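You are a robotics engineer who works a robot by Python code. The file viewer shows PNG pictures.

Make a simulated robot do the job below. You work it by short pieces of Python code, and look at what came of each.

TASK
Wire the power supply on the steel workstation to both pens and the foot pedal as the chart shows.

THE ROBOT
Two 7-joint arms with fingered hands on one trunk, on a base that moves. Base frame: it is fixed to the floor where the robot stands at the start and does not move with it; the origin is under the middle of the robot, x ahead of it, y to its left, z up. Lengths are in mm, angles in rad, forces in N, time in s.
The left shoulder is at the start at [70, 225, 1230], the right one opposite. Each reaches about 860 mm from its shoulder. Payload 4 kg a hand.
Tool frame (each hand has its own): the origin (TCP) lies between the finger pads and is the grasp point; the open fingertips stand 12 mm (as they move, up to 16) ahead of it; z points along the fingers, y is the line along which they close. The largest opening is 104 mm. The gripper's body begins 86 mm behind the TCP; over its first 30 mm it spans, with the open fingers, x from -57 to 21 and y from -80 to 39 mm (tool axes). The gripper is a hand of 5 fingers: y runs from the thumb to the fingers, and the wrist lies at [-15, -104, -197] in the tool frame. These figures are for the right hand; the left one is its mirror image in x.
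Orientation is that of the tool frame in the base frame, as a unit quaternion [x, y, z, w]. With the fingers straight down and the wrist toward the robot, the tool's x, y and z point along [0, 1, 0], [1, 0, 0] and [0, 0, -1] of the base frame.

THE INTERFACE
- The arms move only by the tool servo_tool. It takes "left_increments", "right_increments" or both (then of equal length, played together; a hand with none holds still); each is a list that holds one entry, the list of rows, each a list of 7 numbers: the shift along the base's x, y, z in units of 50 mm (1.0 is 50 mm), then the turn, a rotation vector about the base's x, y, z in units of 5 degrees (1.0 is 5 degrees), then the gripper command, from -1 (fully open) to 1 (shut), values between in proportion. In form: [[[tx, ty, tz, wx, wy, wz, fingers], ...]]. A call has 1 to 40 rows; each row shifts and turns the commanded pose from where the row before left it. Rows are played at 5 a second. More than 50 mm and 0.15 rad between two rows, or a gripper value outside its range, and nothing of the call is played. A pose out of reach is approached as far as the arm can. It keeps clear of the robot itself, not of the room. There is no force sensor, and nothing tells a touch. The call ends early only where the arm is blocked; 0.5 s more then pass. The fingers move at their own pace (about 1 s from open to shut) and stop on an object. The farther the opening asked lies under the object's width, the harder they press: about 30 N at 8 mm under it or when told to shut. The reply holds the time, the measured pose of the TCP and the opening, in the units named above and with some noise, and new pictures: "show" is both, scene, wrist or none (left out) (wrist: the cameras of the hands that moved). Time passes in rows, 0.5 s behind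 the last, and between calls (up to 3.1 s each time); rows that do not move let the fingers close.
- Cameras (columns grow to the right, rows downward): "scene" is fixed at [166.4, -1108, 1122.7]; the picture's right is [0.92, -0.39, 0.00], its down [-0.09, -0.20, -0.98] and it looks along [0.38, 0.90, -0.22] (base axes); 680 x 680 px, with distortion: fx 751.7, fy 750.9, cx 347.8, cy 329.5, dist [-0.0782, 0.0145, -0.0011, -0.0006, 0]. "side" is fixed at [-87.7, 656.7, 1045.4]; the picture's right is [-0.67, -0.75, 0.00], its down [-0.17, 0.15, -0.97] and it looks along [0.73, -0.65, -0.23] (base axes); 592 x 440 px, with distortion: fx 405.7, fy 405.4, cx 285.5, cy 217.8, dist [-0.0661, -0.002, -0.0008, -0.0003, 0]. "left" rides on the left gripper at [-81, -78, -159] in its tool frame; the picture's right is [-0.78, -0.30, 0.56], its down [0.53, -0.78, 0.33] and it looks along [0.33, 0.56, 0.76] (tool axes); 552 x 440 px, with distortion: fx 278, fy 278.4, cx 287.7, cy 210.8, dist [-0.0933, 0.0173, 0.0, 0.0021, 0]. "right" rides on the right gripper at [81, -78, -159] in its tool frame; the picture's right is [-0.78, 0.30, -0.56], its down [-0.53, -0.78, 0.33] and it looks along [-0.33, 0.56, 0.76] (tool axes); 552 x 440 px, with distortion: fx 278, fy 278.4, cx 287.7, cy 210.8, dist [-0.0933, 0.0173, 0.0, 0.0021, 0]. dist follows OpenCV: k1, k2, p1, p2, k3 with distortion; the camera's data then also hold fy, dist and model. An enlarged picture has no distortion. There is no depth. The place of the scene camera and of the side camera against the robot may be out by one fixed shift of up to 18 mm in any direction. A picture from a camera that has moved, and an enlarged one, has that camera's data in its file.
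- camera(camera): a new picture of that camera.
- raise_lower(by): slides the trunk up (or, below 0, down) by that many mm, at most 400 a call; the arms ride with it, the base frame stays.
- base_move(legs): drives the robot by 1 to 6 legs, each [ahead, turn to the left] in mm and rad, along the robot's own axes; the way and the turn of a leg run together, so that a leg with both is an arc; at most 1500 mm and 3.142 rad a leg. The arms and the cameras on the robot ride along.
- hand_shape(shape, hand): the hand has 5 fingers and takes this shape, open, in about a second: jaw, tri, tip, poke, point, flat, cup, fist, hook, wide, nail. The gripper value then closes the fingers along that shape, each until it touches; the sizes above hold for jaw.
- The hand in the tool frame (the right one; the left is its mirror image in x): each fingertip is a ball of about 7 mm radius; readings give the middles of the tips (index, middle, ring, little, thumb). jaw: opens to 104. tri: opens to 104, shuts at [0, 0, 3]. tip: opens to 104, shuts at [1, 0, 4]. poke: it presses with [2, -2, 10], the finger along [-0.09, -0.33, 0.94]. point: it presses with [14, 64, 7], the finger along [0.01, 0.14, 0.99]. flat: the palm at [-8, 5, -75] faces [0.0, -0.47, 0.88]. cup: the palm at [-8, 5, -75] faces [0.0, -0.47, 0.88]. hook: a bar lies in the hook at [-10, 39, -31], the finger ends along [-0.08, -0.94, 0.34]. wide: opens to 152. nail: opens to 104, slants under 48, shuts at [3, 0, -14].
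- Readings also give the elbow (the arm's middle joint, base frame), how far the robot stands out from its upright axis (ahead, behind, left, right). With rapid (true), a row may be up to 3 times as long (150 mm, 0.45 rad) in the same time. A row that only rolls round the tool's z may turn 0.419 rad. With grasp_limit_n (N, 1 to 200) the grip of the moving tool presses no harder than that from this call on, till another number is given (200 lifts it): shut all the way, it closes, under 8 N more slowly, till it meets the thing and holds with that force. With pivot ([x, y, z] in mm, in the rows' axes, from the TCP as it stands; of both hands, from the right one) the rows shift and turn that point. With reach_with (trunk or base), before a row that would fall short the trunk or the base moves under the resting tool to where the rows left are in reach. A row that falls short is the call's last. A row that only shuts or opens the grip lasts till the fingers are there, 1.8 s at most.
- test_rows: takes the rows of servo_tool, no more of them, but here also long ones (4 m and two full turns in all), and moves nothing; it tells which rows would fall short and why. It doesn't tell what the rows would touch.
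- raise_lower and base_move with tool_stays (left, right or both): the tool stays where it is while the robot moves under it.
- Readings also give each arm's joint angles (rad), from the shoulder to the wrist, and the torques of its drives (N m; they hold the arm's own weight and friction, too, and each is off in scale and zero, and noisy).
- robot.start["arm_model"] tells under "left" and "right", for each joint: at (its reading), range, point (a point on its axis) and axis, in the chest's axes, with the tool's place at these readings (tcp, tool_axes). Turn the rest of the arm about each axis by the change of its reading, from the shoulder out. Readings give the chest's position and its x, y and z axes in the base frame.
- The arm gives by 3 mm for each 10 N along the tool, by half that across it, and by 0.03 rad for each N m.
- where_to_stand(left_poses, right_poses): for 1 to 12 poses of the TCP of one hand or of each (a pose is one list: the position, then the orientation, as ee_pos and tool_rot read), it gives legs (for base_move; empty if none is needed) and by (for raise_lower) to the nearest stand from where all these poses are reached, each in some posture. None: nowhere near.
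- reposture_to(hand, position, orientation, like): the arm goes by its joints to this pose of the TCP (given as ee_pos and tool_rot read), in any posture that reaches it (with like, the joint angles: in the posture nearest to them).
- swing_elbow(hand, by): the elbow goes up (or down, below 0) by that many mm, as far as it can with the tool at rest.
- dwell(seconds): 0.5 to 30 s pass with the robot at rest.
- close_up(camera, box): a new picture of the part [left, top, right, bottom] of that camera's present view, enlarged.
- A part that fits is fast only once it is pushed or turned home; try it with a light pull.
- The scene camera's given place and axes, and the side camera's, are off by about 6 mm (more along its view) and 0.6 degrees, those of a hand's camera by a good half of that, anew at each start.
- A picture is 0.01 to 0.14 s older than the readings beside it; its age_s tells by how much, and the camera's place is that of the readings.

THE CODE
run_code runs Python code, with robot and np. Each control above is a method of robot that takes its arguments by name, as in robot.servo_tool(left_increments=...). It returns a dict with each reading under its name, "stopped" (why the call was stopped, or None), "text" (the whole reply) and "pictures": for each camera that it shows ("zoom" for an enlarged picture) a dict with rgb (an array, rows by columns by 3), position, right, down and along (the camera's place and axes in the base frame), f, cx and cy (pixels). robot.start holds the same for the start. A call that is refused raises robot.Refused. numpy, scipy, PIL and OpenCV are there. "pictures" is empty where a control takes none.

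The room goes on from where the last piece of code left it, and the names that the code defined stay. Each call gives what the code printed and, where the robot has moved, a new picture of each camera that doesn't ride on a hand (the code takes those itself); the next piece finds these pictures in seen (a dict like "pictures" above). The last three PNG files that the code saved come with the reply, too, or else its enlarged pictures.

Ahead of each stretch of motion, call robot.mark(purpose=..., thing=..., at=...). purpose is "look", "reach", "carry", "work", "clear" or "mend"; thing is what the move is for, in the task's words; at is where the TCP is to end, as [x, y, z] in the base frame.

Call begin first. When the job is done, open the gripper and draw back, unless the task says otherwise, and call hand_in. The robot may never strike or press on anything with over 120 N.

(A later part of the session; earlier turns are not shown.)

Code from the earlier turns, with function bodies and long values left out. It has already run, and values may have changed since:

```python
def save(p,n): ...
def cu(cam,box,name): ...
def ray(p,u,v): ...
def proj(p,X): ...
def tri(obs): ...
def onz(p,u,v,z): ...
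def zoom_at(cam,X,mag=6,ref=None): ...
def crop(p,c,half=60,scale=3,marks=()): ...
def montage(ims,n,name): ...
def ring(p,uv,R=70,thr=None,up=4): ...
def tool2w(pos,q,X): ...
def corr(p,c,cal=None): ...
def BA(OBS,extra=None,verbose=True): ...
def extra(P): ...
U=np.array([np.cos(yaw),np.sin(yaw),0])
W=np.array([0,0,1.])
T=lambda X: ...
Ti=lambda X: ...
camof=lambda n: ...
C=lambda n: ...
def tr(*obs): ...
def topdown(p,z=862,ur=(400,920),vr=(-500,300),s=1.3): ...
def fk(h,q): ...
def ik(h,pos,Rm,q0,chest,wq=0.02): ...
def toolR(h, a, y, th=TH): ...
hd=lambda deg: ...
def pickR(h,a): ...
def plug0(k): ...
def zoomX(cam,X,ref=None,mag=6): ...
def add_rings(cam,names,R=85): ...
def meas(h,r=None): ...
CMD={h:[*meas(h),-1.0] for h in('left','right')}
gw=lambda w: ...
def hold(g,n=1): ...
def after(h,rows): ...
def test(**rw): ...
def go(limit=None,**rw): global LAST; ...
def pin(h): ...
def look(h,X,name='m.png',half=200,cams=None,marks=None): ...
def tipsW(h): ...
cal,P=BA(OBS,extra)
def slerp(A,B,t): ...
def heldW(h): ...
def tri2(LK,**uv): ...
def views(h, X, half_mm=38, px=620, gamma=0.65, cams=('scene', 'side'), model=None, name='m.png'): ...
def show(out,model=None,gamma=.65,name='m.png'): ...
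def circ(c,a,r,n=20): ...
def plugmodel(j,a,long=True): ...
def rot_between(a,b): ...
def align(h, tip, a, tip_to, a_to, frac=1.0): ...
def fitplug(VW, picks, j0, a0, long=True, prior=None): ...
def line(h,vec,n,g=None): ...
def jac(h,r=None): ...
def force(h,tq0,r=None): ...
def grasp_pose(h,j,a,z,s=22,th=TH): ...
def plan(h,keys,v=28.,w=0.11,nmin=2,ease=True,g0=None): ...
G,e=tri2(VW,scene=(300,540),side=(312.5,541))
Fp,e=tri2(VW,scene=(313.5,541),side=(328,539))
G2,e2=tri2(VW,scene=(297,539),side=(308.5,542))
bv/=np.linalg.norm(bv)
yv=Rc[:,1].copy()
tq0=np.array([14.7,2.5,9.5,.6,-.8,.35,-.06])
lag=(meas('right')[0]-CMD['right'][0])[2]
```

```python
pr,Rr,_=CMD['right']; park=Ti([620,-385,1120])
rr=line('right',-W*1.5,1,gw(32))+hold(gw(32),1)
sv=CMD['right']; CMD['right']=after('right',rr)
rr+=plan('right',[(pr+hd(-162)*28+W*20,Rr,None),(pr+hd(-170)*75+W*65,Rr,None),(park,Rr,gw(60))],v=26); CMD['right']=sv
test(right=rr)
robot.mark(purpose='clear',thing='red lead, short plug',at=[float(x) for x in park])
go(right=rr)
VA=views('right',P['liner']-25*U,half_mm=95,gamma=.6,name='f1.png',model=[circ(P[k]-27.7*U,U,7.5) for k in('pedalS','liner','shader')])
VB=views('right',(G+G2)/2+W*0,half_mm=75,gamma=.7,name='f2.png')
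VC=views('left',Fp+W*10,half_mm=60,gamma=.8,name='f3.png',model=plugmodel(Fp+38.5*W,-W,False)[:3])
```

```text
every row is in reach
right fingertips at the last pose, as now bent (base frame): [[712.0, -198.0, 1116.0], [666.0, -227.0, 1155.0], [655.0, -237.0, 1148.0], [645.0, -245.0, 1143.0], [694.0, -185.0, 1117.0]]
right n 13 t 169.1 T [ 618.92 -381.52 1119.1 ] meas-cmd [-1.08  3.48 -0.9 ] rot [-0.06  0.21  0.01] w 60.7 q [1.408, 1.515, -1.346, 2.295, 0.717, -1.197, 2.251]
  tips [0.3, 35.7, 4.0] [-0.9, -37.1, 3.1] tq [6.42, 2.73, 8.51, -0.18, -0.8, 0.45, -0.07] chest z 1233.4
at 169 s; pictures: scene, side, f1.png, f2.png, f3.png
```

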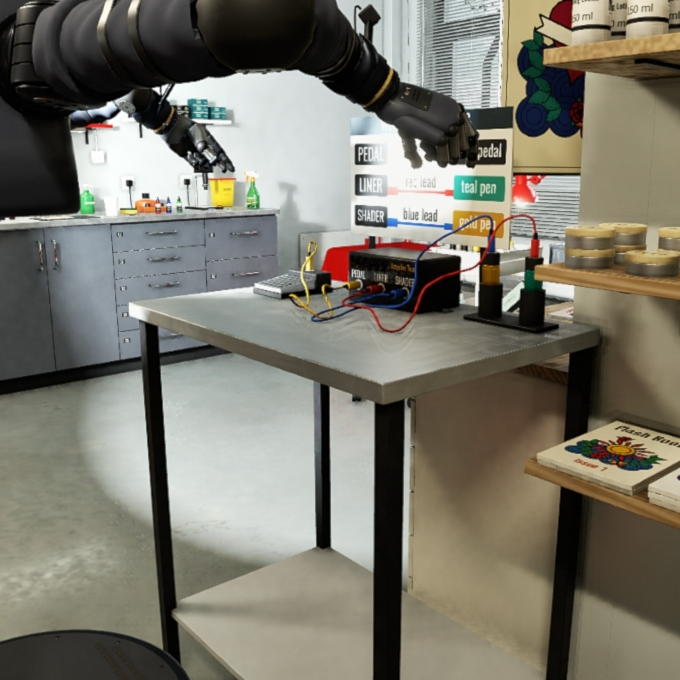

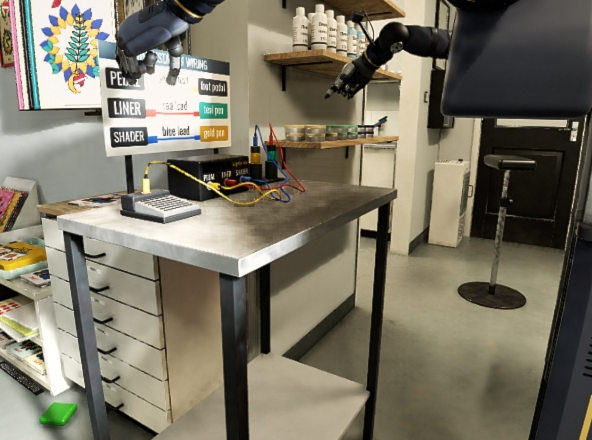

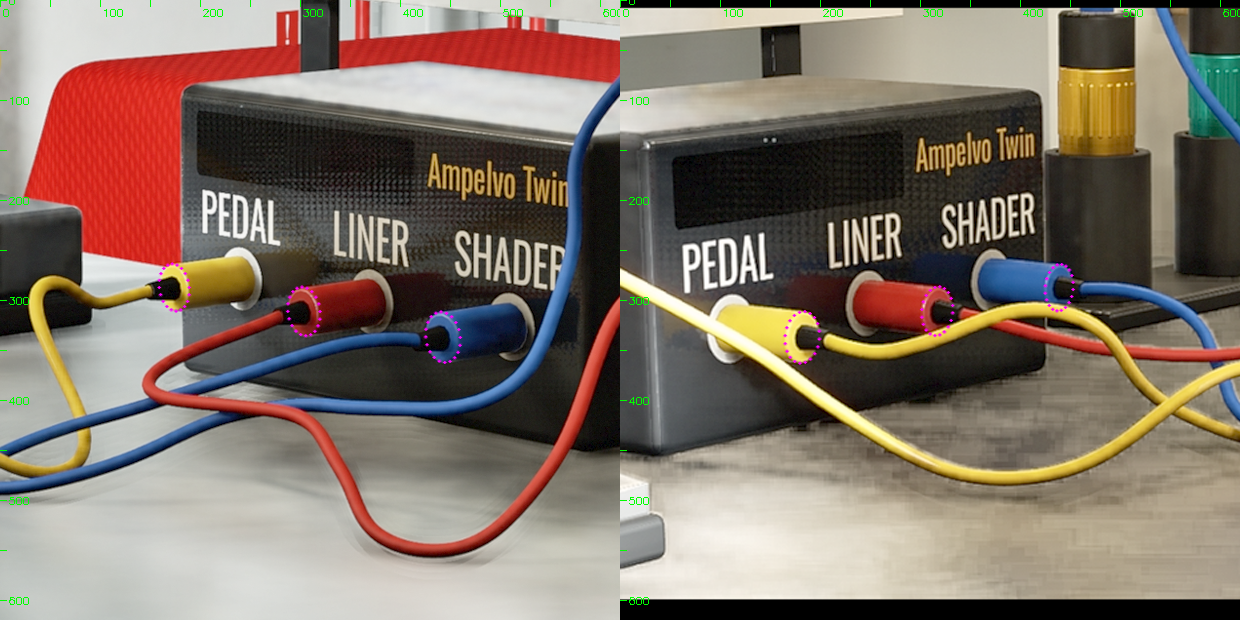

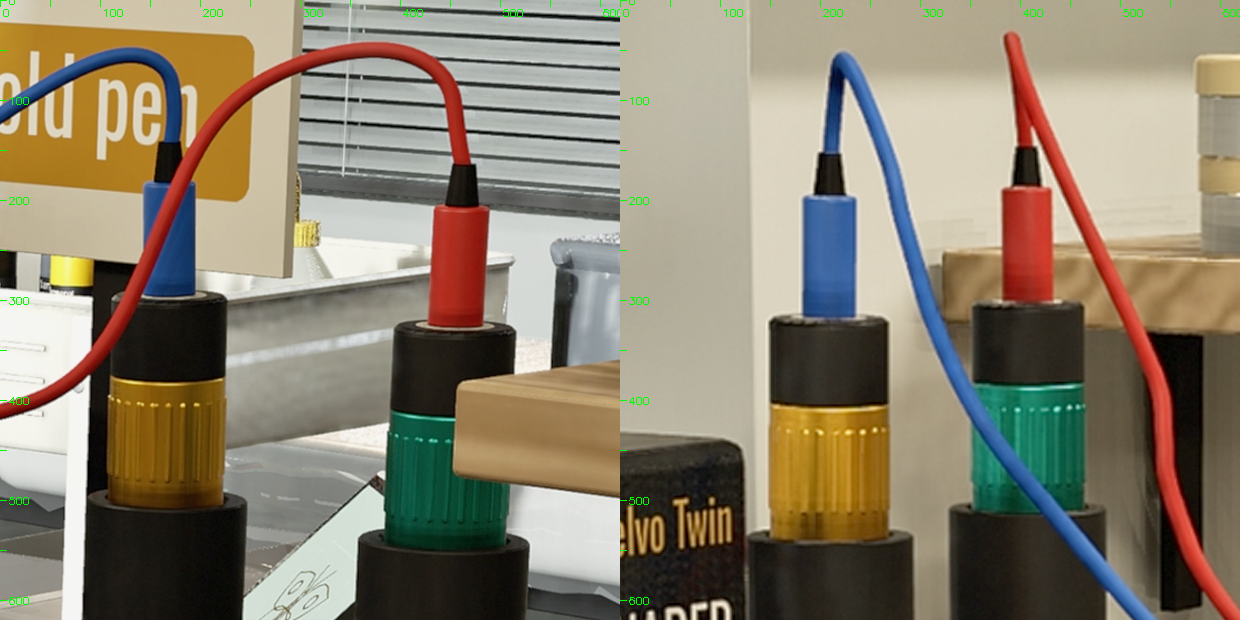

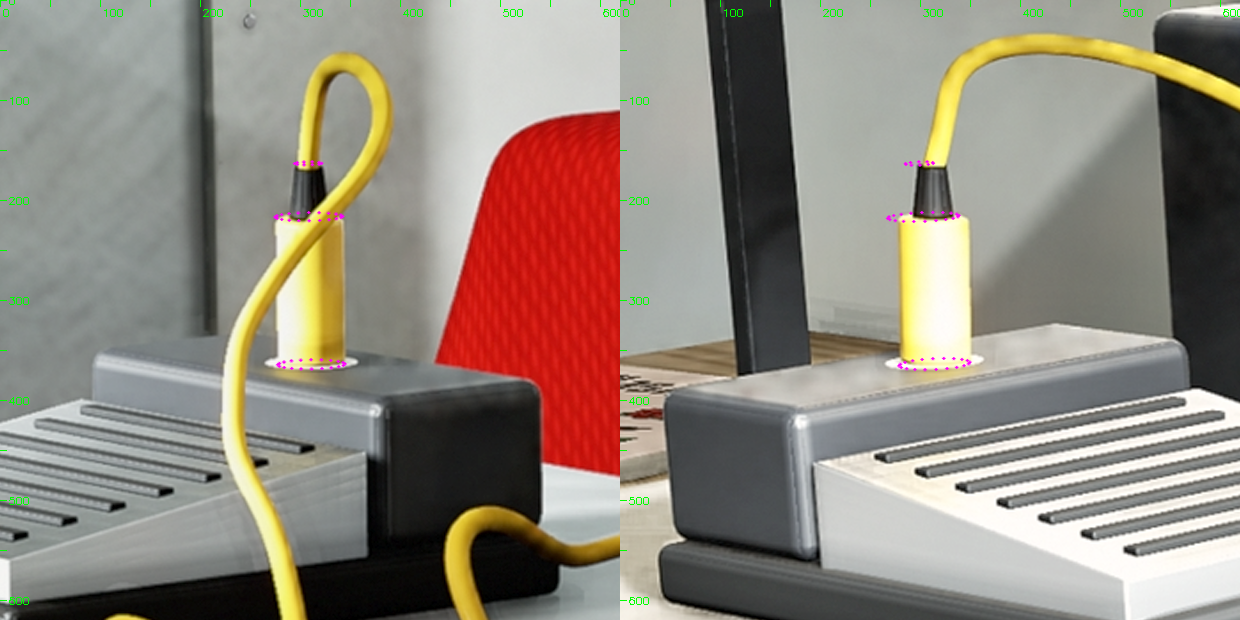

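Request:
hand_in()

```text
Handed in.
```

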